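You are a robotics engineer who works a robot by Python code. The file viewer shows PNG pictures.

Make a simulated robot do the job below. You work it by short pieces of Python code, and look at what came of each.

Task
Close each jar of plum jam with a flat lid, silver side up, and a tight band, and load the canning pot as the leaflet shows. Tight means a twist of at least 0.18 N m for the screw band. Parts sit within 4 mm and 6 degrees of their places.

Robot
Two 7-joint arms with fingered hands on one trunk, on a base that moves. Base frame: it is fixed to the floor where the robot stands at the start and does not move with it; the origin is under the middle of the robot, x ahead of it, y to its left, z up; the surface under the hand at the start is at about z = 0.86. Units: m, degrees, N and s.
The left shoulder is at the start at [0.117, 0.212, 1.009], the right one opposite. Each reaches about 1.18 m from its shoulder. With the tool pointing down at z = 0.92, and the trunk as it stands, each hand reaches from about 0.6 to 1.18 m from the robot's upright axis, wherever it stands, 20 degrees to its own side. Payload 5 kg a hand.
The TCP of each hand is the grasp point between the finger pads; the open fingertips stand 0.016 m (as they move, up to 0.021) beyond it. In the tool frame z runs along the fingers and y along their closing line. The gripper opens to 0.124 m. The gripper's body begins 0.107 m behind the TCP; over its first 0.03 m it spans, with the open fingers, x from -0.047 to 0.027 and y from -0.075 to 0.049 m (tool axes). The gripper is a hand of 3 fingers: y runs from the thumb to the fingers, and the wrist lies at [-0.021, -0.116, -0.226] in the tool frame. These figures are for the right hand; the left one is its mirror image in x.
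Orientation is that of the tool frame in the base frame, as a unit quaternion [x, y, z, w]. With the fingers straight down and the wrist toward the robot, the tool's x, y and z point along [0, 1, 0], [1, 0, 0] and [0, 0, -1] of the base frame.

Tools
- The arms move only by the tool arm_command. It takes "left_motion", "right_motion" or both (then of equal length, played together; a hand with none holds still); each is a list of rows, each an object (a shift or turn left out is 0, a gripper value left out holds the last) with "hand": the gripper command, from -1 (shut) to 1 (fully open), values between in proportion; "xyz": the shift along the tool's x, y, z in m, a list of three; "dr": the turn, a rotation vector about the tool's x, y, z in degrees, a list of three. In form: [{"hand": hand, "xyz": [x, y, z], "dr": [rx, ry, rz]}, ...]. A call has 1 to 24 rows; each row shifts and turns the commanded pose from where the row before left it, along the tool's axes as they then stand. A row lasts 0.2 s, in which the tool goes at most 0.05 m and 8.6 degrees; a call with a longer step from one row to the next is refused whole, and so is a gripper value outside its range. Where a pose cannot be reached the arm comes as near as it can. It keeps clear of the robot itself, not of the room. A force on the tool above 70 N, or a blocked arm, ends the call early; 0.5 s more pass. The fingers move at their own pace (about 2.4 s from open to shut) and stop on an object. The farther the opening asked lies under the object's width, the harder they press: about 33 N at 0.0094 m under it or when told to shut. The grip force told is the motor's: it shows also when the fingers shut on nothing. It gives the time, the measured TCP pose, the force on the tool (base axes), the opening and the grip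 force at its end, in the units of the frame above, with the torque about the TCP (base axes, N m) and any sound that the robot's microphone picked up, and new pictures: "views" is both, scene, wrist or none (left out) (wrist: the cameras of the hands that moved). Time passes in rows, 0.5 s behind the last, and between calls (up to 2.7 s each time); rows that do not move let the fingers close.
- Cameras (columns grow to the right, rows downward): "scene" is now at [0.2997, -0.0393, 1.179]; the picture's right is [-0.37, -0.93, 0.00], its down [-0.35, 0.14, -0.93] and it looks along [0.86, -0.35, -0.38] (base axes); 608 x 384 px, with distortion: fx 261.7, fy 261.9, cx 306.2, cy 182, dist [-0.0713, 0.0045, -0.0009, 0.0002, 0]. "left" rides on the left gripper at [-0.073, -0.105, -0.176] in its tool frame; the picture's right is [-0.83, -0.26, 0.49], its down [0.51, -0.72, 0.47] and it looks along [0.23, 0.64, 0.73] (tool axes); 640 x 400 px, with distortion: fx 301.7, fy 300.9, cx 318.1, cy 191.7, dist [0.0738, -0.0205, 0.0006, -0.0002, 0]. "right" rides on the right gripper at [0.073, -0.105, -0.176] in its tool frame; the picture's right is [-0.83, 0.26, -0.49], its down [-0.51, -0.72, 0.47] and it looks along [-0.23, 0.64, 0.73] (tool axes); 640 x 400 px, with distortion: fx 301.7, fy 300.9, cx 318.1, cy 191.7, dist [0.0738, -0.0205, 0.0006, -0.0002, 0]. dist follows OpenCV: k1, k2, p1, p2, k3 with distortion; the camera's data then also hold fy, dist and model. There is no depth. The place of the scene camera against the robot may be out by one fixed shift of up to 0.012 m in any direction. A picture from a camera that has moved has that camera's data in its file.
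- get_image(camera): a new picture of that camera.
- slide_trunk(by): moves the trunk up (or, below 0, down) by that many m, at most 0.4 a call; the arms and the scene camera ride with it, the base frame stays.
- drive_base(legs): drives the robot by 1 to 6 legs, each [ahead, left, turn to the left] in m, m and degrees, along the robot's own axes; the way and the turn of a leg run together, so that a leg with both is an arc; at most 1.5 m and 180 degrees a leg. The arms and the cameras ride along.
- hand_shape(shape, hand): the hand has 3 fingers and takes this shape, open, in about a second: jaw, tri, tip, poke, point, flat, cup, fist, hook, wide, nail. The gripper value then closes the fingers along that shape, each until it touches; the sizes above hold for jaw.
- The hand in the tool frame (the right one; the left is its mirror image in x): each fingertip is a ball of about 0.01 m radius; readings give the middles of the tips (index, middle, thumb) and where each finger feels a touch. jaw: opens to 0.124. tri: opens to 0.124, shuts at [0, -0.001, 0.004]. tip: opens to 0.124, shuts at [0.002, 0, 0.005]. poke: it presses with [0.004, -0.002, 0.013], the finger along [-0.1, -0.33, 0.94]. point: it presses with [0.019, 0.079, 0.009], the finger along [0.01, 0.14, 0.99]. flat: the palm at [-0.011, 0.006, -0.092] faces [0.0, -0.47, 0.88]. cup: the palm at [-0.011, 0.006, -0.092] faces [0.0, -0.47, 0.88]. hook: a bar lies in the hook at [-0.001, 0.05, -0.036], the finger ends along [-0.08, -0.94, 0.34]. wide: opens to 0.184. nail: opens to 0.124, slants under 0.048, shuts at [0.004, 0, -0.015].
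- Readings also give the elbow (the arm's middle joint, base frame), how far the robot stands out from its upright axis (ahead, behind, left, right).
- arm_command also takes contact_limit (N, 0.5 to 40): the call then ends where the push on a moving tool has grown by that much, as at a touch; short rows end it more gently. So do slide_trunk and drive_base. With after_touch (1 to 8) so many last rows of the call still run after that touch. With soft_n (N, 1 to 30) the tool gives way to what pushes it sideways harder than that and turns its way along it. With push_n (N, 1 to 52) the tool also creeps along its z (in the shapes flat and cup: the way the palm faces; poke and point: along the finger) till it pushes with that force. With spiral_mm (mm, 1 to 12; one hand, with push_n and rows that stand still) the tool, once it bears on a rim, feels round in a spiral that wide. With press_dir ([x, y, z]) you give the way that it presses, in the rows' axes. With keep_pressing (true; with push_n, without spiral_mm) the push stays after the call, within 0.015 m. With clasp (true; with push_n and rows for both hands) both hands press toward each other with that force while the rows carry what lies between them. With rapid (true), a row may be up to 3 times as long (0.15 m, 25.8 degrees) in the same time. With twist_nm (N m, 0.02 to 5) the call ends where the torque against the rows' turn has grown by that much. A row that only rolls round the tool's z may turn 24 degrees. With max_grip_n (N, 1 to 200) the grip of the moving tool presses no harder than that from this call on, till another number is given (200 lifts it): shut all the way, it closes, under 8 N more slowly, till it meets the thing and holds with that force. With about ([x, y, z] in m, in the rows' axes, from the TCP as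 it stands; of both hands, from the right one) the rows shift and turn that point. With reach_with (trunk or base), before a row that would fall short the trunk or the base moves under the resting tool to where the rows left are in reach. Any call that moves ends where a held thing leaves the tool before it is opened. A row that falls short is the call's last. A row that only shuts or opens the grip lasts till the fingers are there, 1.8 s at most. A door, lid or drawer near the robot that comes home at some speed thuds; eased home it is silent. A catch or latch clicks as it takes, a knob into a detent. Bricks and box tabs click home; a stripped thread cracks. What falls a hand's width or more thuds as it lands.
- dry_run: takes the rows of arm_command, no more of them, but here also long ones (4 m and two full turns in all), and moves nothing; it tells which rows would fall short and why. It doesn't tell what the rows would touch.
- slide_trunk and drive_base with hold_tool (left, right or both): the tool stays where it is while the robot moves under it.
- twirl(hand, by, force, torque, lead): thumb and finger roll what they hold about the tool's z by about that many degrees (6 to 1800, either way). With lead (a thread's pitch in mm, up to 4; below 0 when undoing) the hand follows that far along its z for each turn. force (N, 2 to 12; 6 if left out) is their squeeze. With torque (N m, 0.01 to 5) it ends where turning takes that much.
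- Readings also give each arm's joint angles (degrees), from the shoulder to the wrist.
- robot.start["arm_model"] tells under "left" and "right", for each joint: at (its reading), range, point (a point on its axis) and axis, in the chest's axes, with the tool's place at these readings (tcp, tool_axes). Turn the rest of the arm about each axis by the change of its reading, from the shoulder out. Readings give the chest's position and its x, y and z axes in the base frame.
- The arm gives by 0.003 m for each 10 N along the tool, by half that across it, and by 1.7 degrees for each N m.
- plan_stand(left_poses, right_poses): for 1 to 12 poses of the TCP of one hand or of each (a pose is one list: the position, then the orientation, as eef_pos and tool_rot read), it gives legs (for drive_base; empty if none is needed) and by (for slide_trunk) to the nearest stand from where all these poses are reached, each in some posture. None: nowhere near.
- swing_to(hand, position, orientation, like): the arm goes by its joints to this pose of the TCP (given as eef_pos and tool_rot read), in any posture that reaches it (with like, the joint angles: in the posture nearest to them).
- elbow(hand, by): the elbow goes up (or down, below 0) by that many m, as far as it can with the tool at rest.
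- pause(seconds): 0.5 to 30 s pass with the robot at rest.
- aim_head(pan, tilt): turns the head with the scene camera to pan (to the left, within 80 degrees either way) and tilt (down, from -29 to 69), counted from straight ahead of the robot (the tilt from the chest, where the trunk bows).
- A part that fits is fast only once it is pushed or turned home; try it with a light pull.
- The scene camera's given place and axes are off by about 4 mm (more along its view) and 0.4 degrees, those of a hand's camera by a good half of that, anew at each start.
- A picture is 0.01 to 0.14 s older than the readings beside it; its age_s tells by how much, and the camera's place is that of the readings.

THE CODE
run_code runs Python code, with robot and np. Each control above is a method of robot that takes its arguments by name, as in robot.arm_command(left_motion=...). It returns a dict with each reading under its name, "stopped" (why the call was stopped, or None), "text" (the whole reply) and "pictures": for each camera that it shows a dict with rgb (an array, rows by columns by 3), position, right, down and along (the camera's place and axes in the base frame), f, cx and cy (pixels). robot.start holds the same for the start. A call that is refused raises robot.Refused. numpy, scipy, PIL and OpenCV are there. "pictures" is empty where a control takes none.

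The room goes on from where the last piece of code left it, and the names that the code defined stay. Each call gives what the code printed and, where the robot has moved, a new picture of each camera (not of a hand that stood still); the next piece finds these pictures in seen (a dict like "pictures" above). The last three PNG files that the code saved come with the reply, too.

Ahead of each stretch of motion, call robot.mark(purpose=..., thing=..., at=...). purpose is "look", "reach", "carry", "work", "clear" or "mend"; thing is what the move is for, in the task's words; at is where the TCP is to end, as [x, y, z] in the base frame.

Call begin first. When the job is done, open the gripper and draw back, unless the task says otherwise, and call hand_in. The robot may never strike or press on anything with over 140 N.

Request:
begin()

```text
The code runs in /workdir/runs/start0.
clock: 0.0
left_eef_pos: [0.776, 0.1558, 1.1591]
left_tool_rot: [0.707, 0.707, 0.0, 0.0]
left_wrist_force: [0.6, -0.7, 0.3]
left_wrist_torque: [-0.01, -0.01, -0.03]
left_gripper_width: 0.1233
left_gripper_force: 0.1
left_shape: jaw
left_fingertips: [[-0.0088, 0.0707, 0.0036], [0.0156, 0.0701, 0.0049], [-0.0004, -0.0716, 0.0021]]
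left_joint angles: [139.4, 37.1, -54.0, 97.7, -110.4, 109.9, -130.0]
left_elbow: [0.5097, 0.4795, 1.0969]
right_eef_pos: [0.6013, -0.343, 1.1929]
right_tool_rot: [0.708, 0.707, 0.0, 0.0]
right_wrist_force: [0.1, 0.1, -0.2]
right_wrist_torque: [-0.03, 0.0, -0.03]
right_gripper_width: 0.1234
right_gripper_force: 0.1
right_shape: jaw
right_fingertips: [[0.0094, 0.0717, 0.0041], [-0.0163, 0.0725, 0.0047], [0.0001, -0.0717, 0.002]]
right_joint angles: [142.1, 62.3, -44.9, 112.6, -92.3, 115.2, -134.7]
right_elbow: [0.3527, -0.6256, 1.0853]
trunk travel left (down, up): [-0.2, 0.363]
robot x, y, heading: [-0.002, 0.003, 0.0]
stands out: [0.872, 0.304, 0.573, 0.718]
chest position: [0.1024, 0.0005, 1.0214]
chest axes: [[0.766, 0.0, -0.6429], [0.0, 1.0, 0.0], [0.6429, 0.0, 0.766]]
head pan, tilt: [-22.0, 22.2]
at 0 s; pictures: scene, right, left
```

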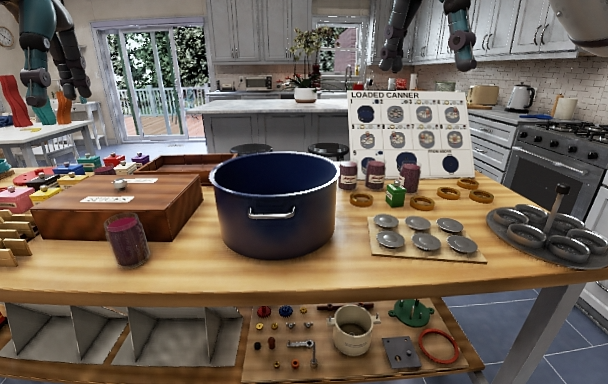

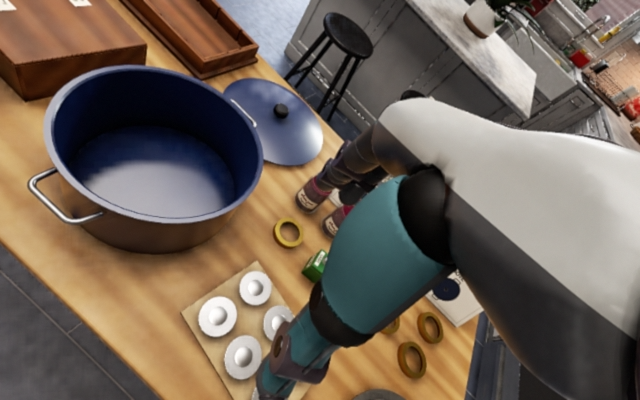

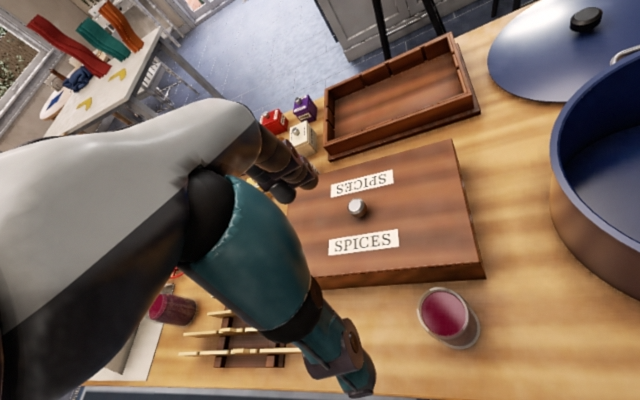

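```python
from PIL import Image
import cv2, json
print(robot.start.keys())
for k,v in robot.start['pictures'].items():
    print(k, {a:(b if a!='rgb' else b.shape) for a,b in v.items()})
print(robot.start['arm_model'])
def crop(p,x0,y0,x1,y1,s,name):
    im=Image.fromarray(np.asarray(p['rgb'] if isinstance(p,dict) else p).astype(np.uint8)).crop((x0,y0,x1,y1))
    im=im.resize((int(im.width*s),int(im.height*s)),Image.LANCZOS); im.save(name); return im
S0=robot.start['pictures']
crop(S0['scene'],330,80,490,200,7,'a.png')
crop(S0['scene'],320,140,608,290,4,'b.png')
crop(S0['scene'],0,0,608,384,2.4,'c.png')
```

```text
dict_keys(['stopped', 'text', 'clock', 'left_eef_pos', 'left_tool_rot', 'left_wrist_force', 'left_wrist_torque', 'left_gripper_width', 'left_gripper_force', 'left_shape', 'left_fingertips', 'left_joint angles', 'left_elbow', 'right_eef_pos', 'right_tool_rot', 'right_wrist_force', 'right_wrist_torque', 'right_gripper_width', 'right_gripper_force', 'right_shape', 'right_fingertips', 'right_joint angles', 'right_elbow', 'trunk travel left (down, up)', 'robot x, y, heading', 'stands out', 'chest position', 'chest axes', 'head pan, tilt', 'pictures', 'arm_model'])
scene {'position': array([ 0.2997, -0.0393,  1.179 ]), 'right': array([-0.3744, -0.9273,  0.    ]), 'down': array([-0.3501,  0.1414, -0.926 ]), 'along': array([ 0.8586, -0.3467, -0.3776]), 'f': 261.7, 'cx': 306.2, 'cy': 182.0, 'fy': 261.9, 'dist': array([-0.0713,  0.0045, -0.0009,  0.0002,  0.    ]), 'model': 'radial', 'age_s': 0.04, 'rgb': (384, 608, 3)}
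right {'position': array([ 0.4962, -0.2706,  1.3696]), 'right': array([ 0.2596, -0.8308,  0.4921]), 'down': array([-0.7227, -0.5052, -0.4716]), 'along': array([ 0.6405, -0.2333, -0.7317]), 'f': 301.7, 'cx': 318.1, 'cy': 191.7, 'fy': 300.9, 'dist': array([ 0.0738, -0.0205,  0.0006, -0.0002,  0.    ]), 'model': 'radial', 'age_s': 0.019, 'rgb': (400, 640, 3)}
left {'position': array([0.6722, 0.084 , 1.3339]), 'right': array([-0.2625, -0.8294, -0.493 ]), 'down': array([-0.7219,  0.5079, -0.47  ]), 'along': array([ 0.6403,  0.2325, -0.7321]), 'f': 301.7, 'cx': 318.1, 'cy': 191.7, 'fy': 300.9, 'dist': array([ 0.0738, -0.0205,  0.0006, -0.0002,  0.    ]), 'model': 'radial', 'age_s': 0.027, 'rgb': (400, 640, 3)}
{'left': {'at': [139.4, 37.09, -54.02, 97.65, -110.36, 109.94, -130.0], 'range': [[-66.0, 170.0], [-23.0, 147.0], [-147.0, 147.0], [2.0, 144.0], [-164.0, 164.0], [-115.0, 115.0], [-172.0, 172.0]], 'point': [[0.02, 0.1279, 0.0], [0.02, 0.2117, 0.0], [0.0945, 0.2983, 0.0869], [0.2637, 0.4771, 0.3168], [0.2538, 0.3937, 0.436], [0.1948, 0.1775, 0.6358], [0.2484, 0.1775, 0.6235]], 'axis': [[0.0, -1.0, 0.0], [-0.7593, 0.0, 0.6507], [-0.519, -0.6031, -0.6057], [0.845, -0.4686, -0.2576], [0.1964, 0.7201, -0.6655], [0.1723, 0.6428, 0.7464], [-0.9744, 0.0001, 0.2248]], 'slides': [False, False, False, False, False, False, False], 'tcp': [0.4285, 0.1561, 0.5375], 'tool_axes': [[0.0001, 1.0, 0.0], [0.766, -0.0001, 0.6429], [0.6429, -0.0001, -0.766]]}, 'right': {'at': [142.08, 62.3, -44.9, 112.6, -92.31, 115.16, -134.73], 'range': [[-66.0, 170.0], [-23.0, 147.0], [-147.0, 147.0], [2.0, 144.0], [-164.0, 164.0], [-115.0, 115.0], [-172.0, 172.0]], 'point': [[0.02, -0.128, 0.0], [0.02, -0.2117, 0.0], [0.061, -0.3388, 0.0526], [0.1504, -0.6235, 0.2087], [0.1191, -0.5575, 0.3349], [0.0378,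 -0.3644, 0.55], [0.0914, -0.3644, 0.5376]], 'axis': [[0.0, -1.0, 0.0], [0.7888, 0.0, -0.6146], [0.2857, -0.8854, 0.3666], [-0.9423, -0.3292, -0.0609], [-0.271, 0.6432, 0.7162], [-0.1584, 0.7041, -0.6922], [0.9746, -0.001, -0.224]], 'slides': [False, False, False, False, False, False, False], 'tcp': [0.2715, -0.3432, 0.4519], 'tool_axes': [[0.0011, 1.0, 0.0003], [0.7654, -0.001, 0.6435], [0.6435, -0.0005, -0.7654]]}}
at 0 s; pictures: a.png, b.png, c.png
```

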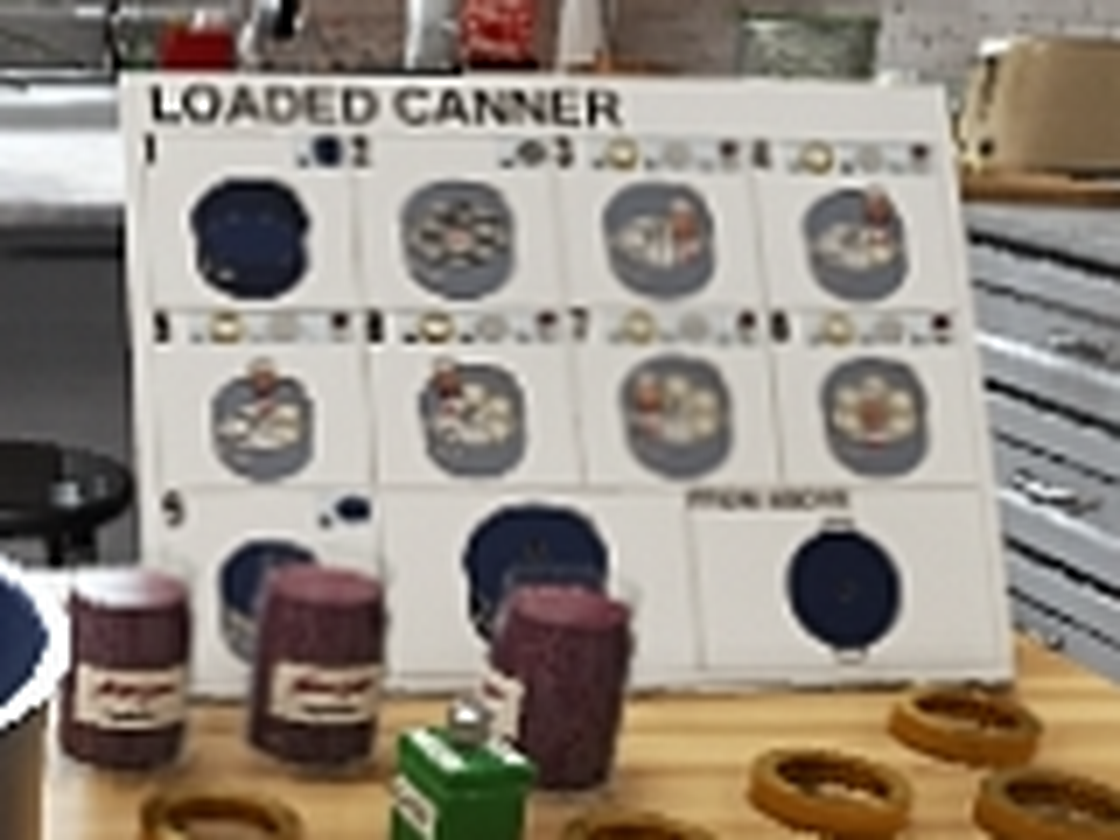

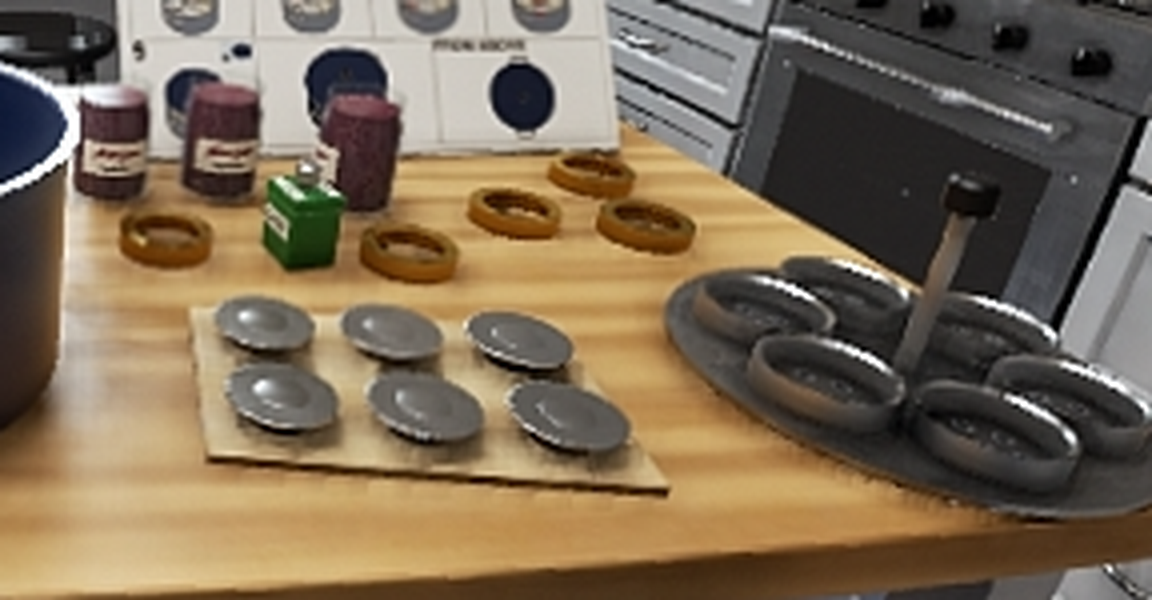

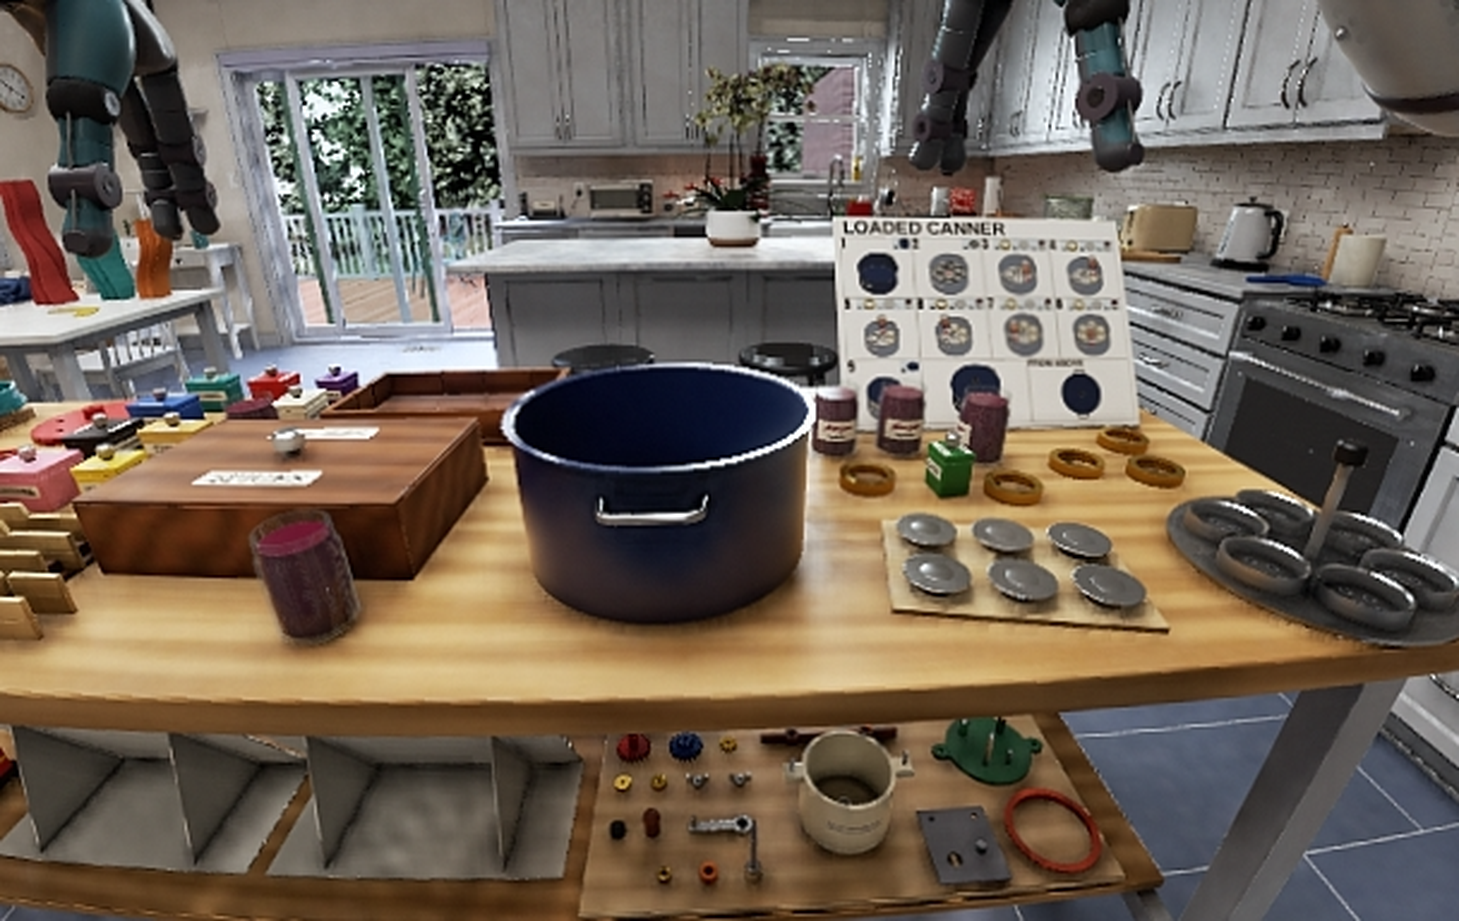

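```python
crop(S0['left'],0,0,640,400,2.4,'a.png')
crop(S0['right'],0,0,640,400,2.4,'b.png')
crop(S0['scene'],0,130,220,290,6,'c.png')
```

```text
at 0 s; pictures: a.png, b.png, c.png
```

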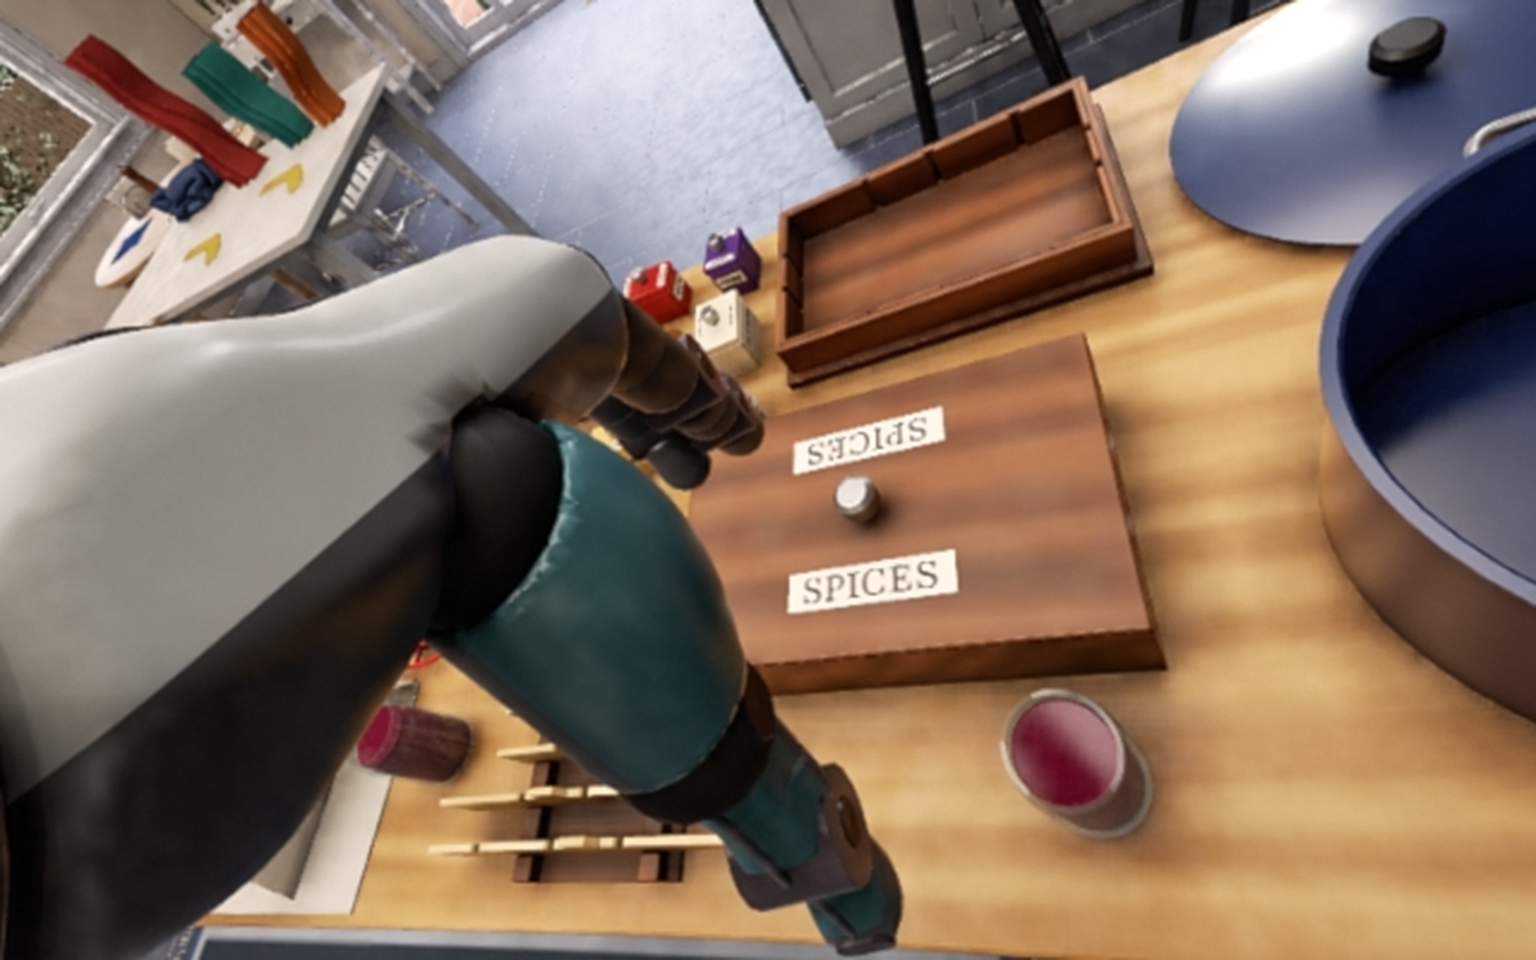

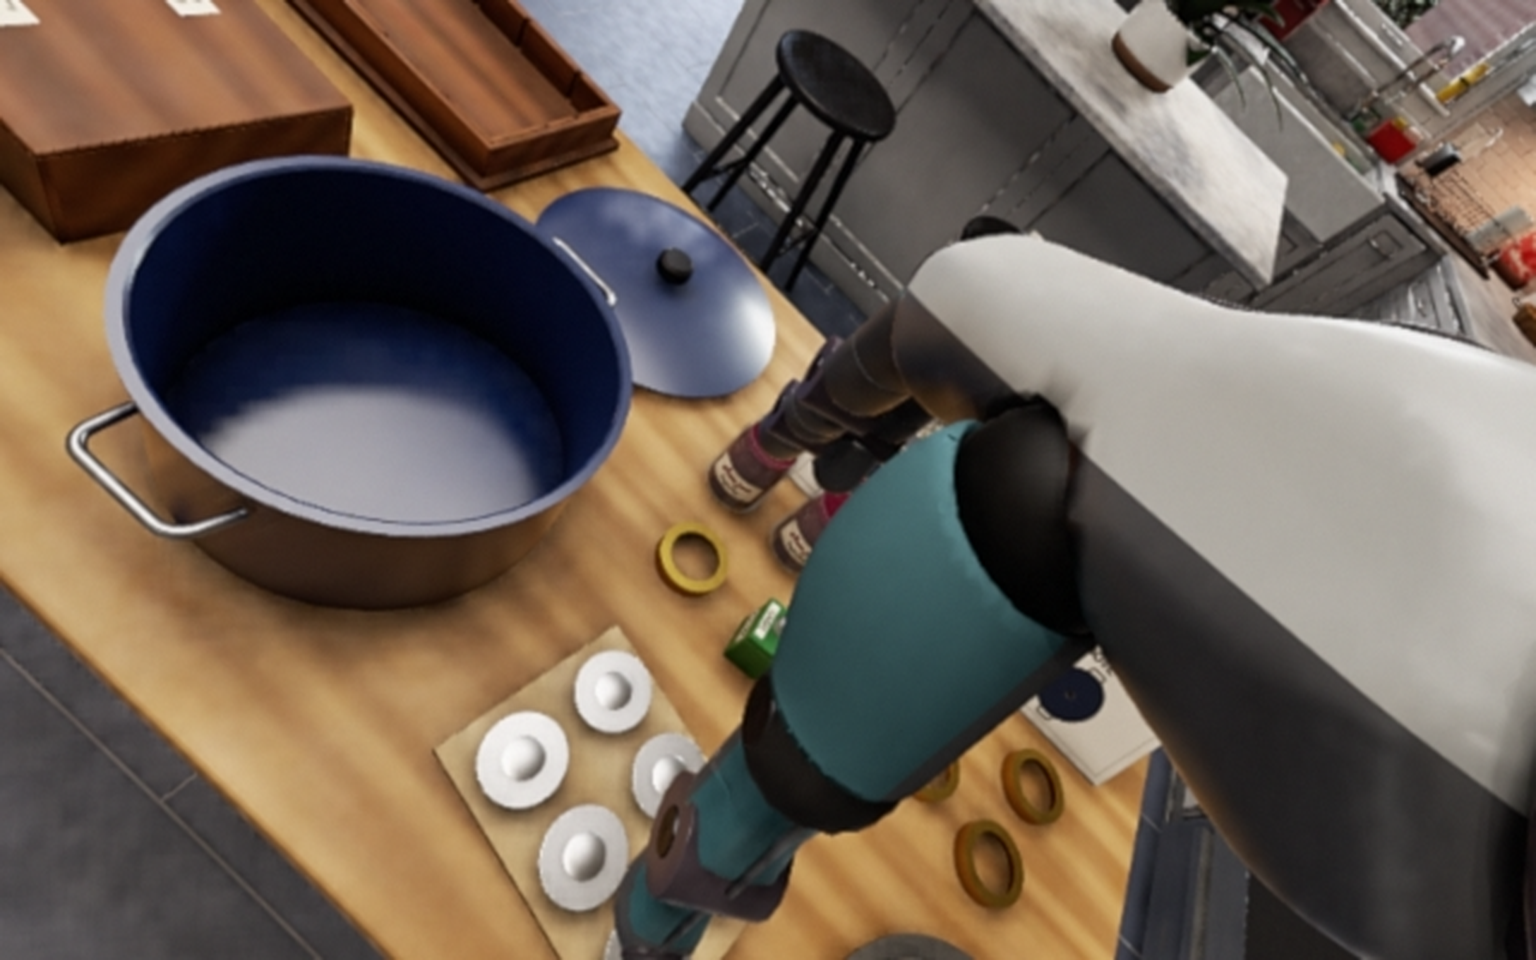

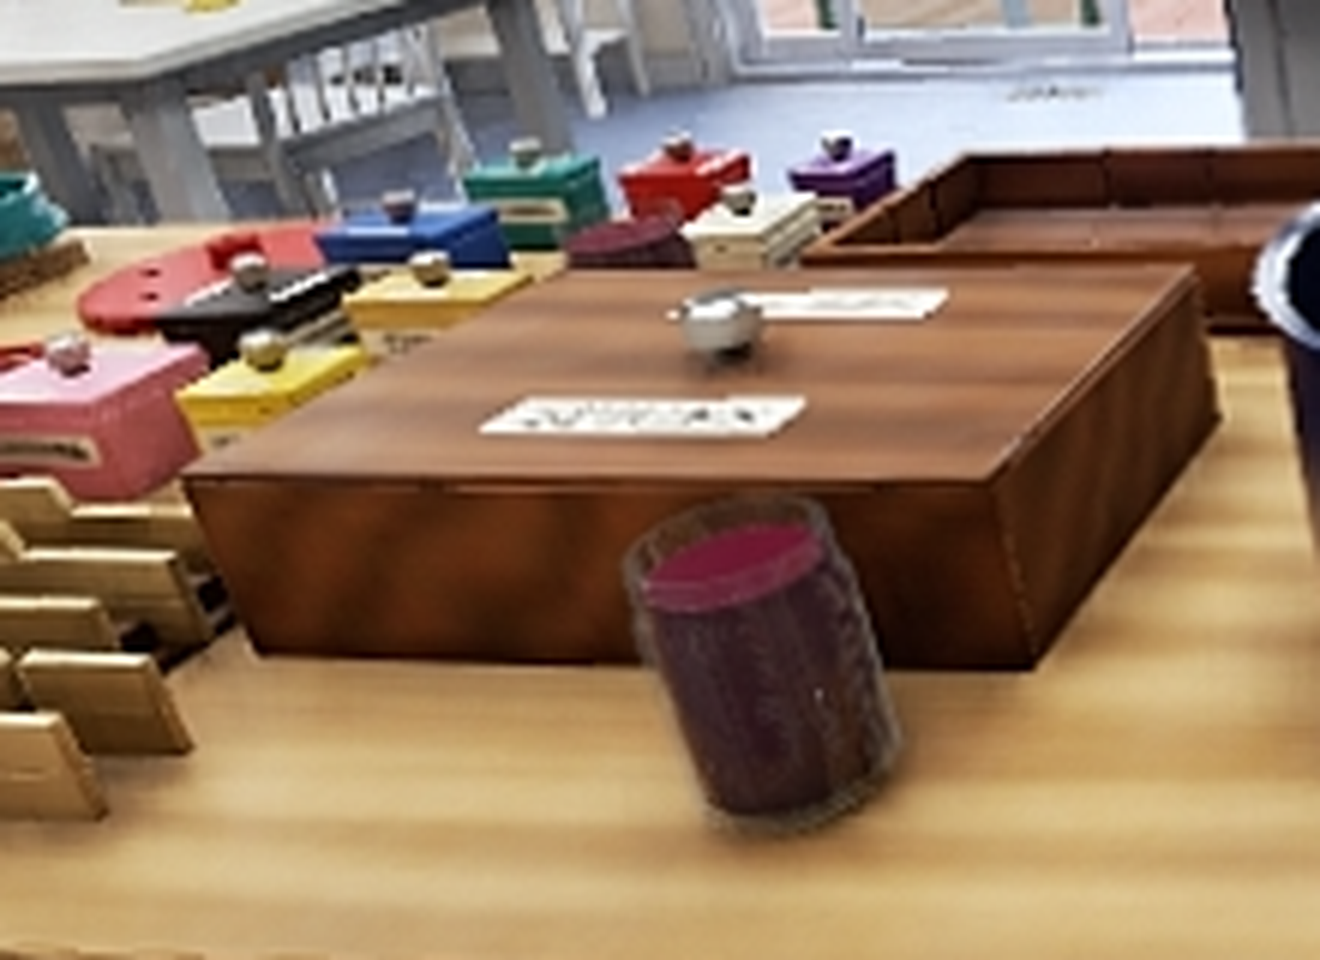

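```python
robot.mark(purpose="look", thing="jars of plum jam and bands on the left of the table", at=[0.776,0.156,1.159])
r=robot.aim_head(pan=35,tilt=22)
print(r['text'])
P1=r['pictures']['scene']
crop(P1,0,0,608,384,2.5,'a.png')
```

```text
clock: 1.7
left_eef_pos: [0.7759, 0.1558, 1.1592]
left_tool_rot: [0.707, 0.707, 0.0, 0.0]
left_wrist_force: [-0.4, 0.1, 0.9]
left_wrist_torque: [0.0, 0.0, -0.01]
left_gripper_width: 0.1233
left_gripper_force: 0.1
left_shape: jaw
left_fingertips: [[-0.0088, 0.0707, 0.0036], [0.0156, 0.0701, 0.0049], [-0.0004, -0.0716, 0.0021]]
left_joint angles: [139.4, 37.1, -54.0, 97.7, -110.4, 109.9, -130.0]
left_elbow: [0.5097, 0.4795, 1.0969]
right_eef_pos: [0.6013, -0.343, 1.1929]
right_tool_rot: [0.708, 0.707, 0.0, 0.0]
right_wrist_force: [-0.4, 0.6, -1.0]
right_wrist_torque: [0.02, -0.03, -0.06]
right_gripper_width: 0.1236
right_gripper_force: 0.0
right_shape: jaw
right_fingertips: [[0.0094, 0.0717, 0.0041], [-0.0163, 0.0725, 0.0047], [0.0001, -0.0717, 0.002]]
right_joint angles: [142.1, 62.3, -44.9, 112.6, -92.3, 115.2, -134.7]
right_elbow: [0.3527, -0.6256, 1.0853]
trunk travel left (down, up): [-0.2, 0.363]
robot x, y, heading: [-0.002, 0.003, 0.0]
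stands out: [0.872, 0.304, 0.573, 0.718]
chest position: [0.1024, 0.0005, 1.0214]
chest axes: [[0.766, 0.0, -0.6429], [0.0, 1.0, 0.0], [0.6429, 0.0, 0.766]]
head pan, tilt: [34.9, 22.0]
at 2 s; pictures: scene, a.png
```

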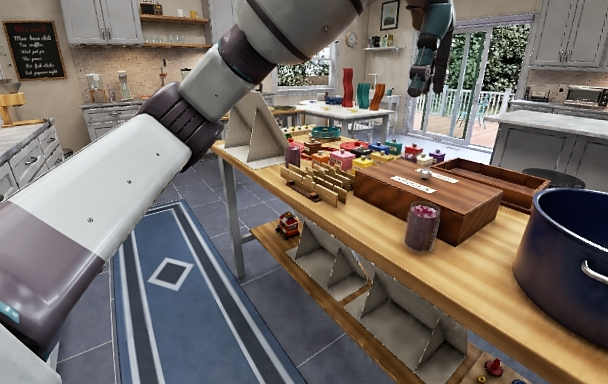

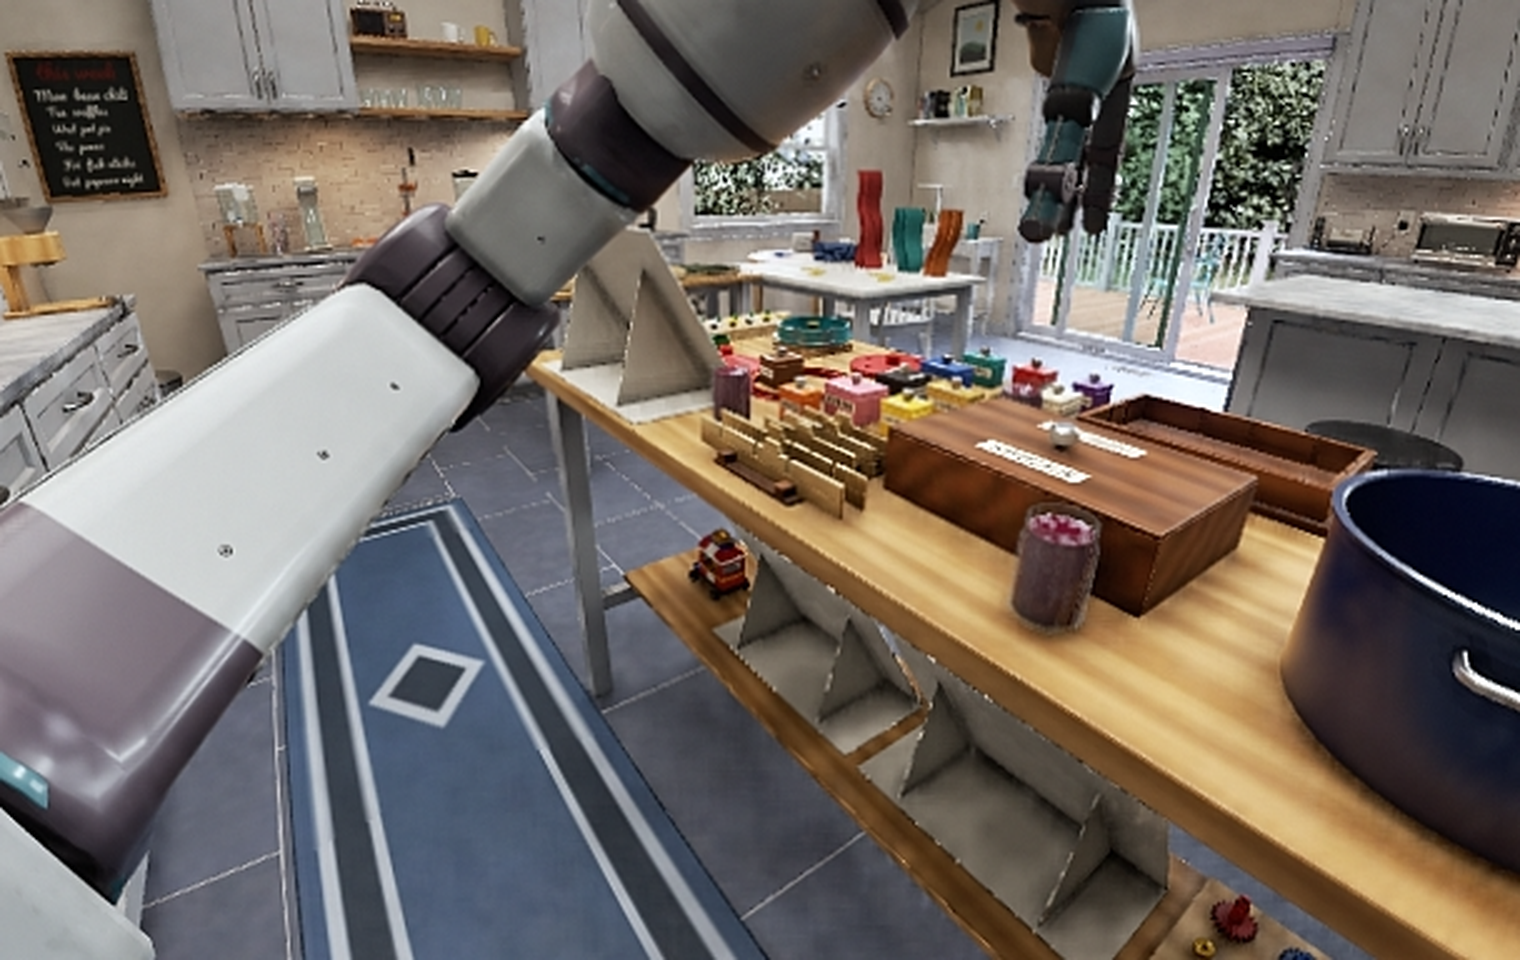

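```python
from scipy.spatial.transform import Rotation as Rot
def Kd(p):
    K=np.array([[p['f'],0,p['cx']],[0,p.get('fy',p['f']),p['cy']],[0,0,1.]]); return K,np.array(p['dist'],float)
def Rc(p):
    M=np.stack([p['right'],p['down'],p['along']],1); u,s,vt=np.linalg.svd(M); return u@vt
def ray(p,u,v):
    K,d=Kd(p); n=cv2.undistortPointsIter(np.array([[[u,v]]],float),K,d,None,None,(cv2.TERM_CRITERIA_COUNT|cv2.TERM_CRITERIA_EPS,100,1e-10))[0,0]
    w=Rc(p)@np.array([n[0],n[1],1.]); return w/np.linalg.norm(w)
def onz(p,u,v,z):
    w=ray(p,u,v); o=np.array(p['position']); return o+w*(z-o[2])/w[2]
def proj(p,X):
    X=np.atleast_2d(np.array(X,float)); K,d=Kd(p); Xc=(X-np.array(p['position']))@Rc(p)
    uv,_=cv2.projectPoints(Xc.reshape(-1,1,3),np.zeros(3),np.zeros(3),K,d); return uv.reshape(-1,2)
def tri(obs):
    A=np.zeros((3,3));b=np.zeros(3)
    for p,u,v in obs:
        w=ray(p,u,v);M=np.eye(3)-np.outer(w,w);A+=M;b+=M@np.array(p['position'])
    X=np.linalg.solve(A,b); return X,[np.round(proj(p,X)[0]-[u,v],2) for p,u,v in obs]
robot.mark(purpose="look", thing="jars and bands behind the spice box", at=[0.776,0.156,1.46])
r=robot.slide_trunk(by=0.3)
print(r['text'])
P2=robot.get_image(camera='scene')['pictures']['scene']
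print({a:b for a,b in P2.items() if a!='rgb'})
crop(P2,0,0,608,384,2.5,'a.png')
```

```text
clock: 5.8
left_eef_pos: [0.7771, 0.1558, 1.4555]
left_tool_rot: [0.707, 0.707, 0.0, -0.002]
left_wrist_force: [-0.3, 0.4, -0.1]
left_wrist_torque: [0.02, 0.04, -0.03]
left_gripper_width: 0.1233
left_gripper_force: 0.0
left_shape: jaw
left_fingertips: [[-0.0088, 0.0707, 0.0036], [0.0156, 0.0701, 0.0049], [-0.0004, -0.0716, 0.0021]]
left_joint angles: [125.5, 36.3, -66.4, 87.4, -107.6, 99.5, -134.0]
left_elbow: [0.4348, 0.4703, 1.4377]
right_eef_pos: [0.6035, -0.3424, 1.4924]
right_tool_rot: [0.707, 0.707, -0.002, -0.001]
right_wrist_force: [0.9, 0.2, 0.2]
right_wrist_torque: [-0.03, 0.0, 0.02]
right_gripper_width: 0.1236
right_gripper_force: 0.1
right_shape: jaw
right_fingertips: [[0.0094, 0.0717, 0.0041], [-0.0163, 0.0725, 0.0047], [0.0001, -0.0717, 0.002]]
right_joint angles: [119.7, 57.7, -46.5, 105.3, -98.9, 112.9, -139.6]
right_elbow: [0.3196, -0.6034, 1.3834]
trunk travel left (down, up): [-0.5, 0.063]
robot x, y, heading: [-0.0019, 0.003, 0.0]
stands out: [0.873, 0.26, 0.563, 0.697]
chest position: [0.0326, -0.0001, 1.3189]
chest axes: [[0.941, 0.0001, -0.3384], [-0.0001, 1.0, 0.0], [0.3384, 0.0, 0.941]]
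head pan, tilt: [34.9, 22.0]
{'position': array([0.1873, 0.0601, 1.5056]), 'right': array([ 5.723e-01, -8.201e-01, -5.000e-04]), 'down': array([-0.3079, -0.2143, -0.927 ]), 'along': array([ 0.7601,  0.5306, -0.3752]), 'f': 261.7, 'cx': 306.2, 'cy': 182.0, 'fy': 261.9, 'dist': array([-0.0713,  0.0045, -0.0009,  0.0002,  0.    ]), 'model': 'radial', 'age_s': 0.039}
at 6 s; pictures: scene, right, left, a.png
```

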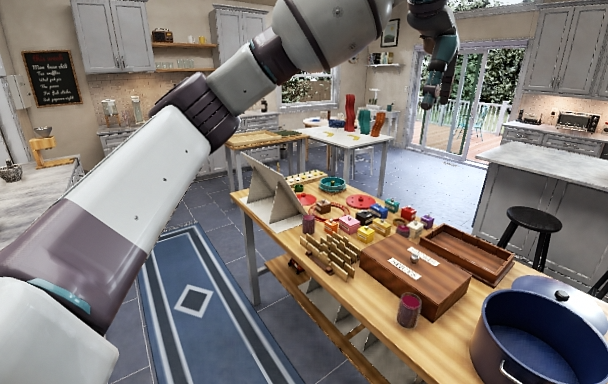

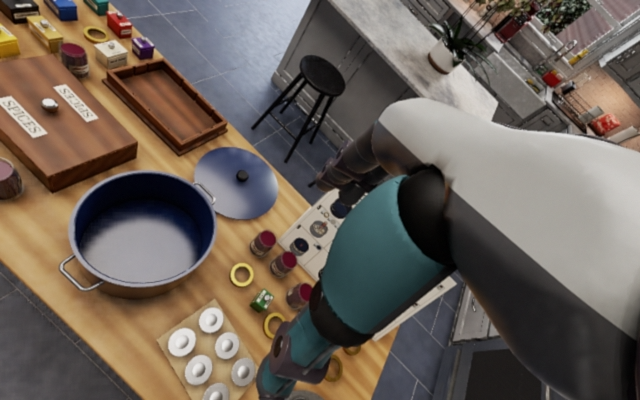

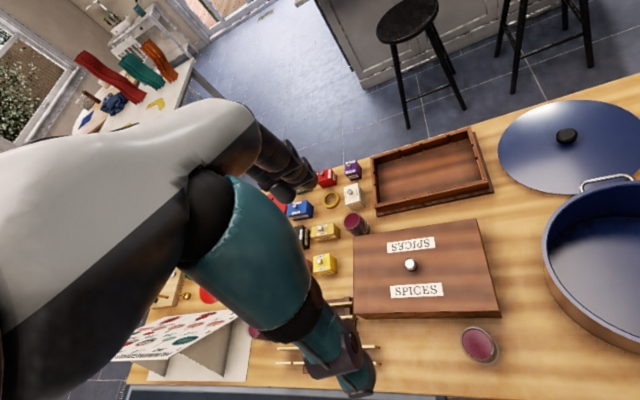

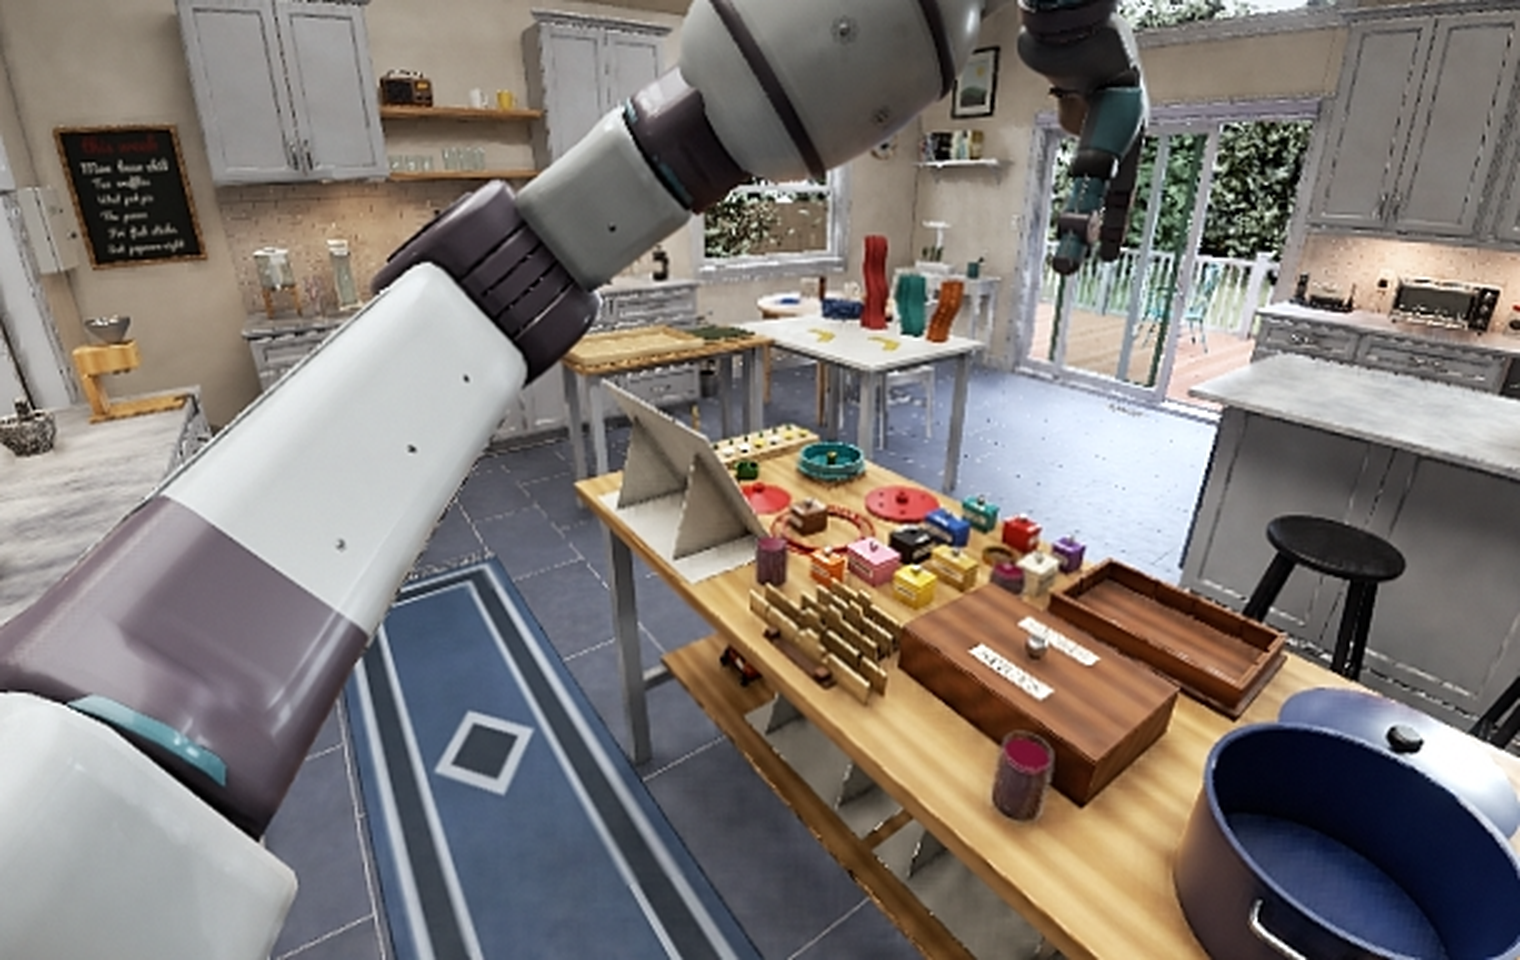

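```python
S2=dict(seen)
robot.mark(purpose="look", thing="rack, lids, bands and leaflet", at=[0.6035,-0.342,1.492])
r=robot.aim_head(pan=-28,tilt=40)
P3=r['pictures']['scene']
print({a:b for a,b in P3.items() if a!='rgb'})
crop(P3,100,40,608,340,3,'a.png')
crop(S2['left'],230,110,530,380,4.5,'b.png')
crop(S2['right'],0,0,420,400,3,'c.png')
```

```text
{'position': array([ 0.1835, -0.0447,  1.4741]), 'right': array([-0.4699, -0.8827,  0.    ]), 'down': array([-0.5683,  0.3025, -0.7652]), 'along': array([ 0.6754, -0.3595, -0.6438]), 'f': 261.7, 'cx': 306.2, 'cy': 182.0, 'fy': 261.9, 'dist': array([-0.0713,  0.0045, -0.0009,  0.0002,  0.    ]), 'model': 'radial', 'age_s': 0.04}
at 8 s; pictures: scene, a.png, b.png, c.png
```

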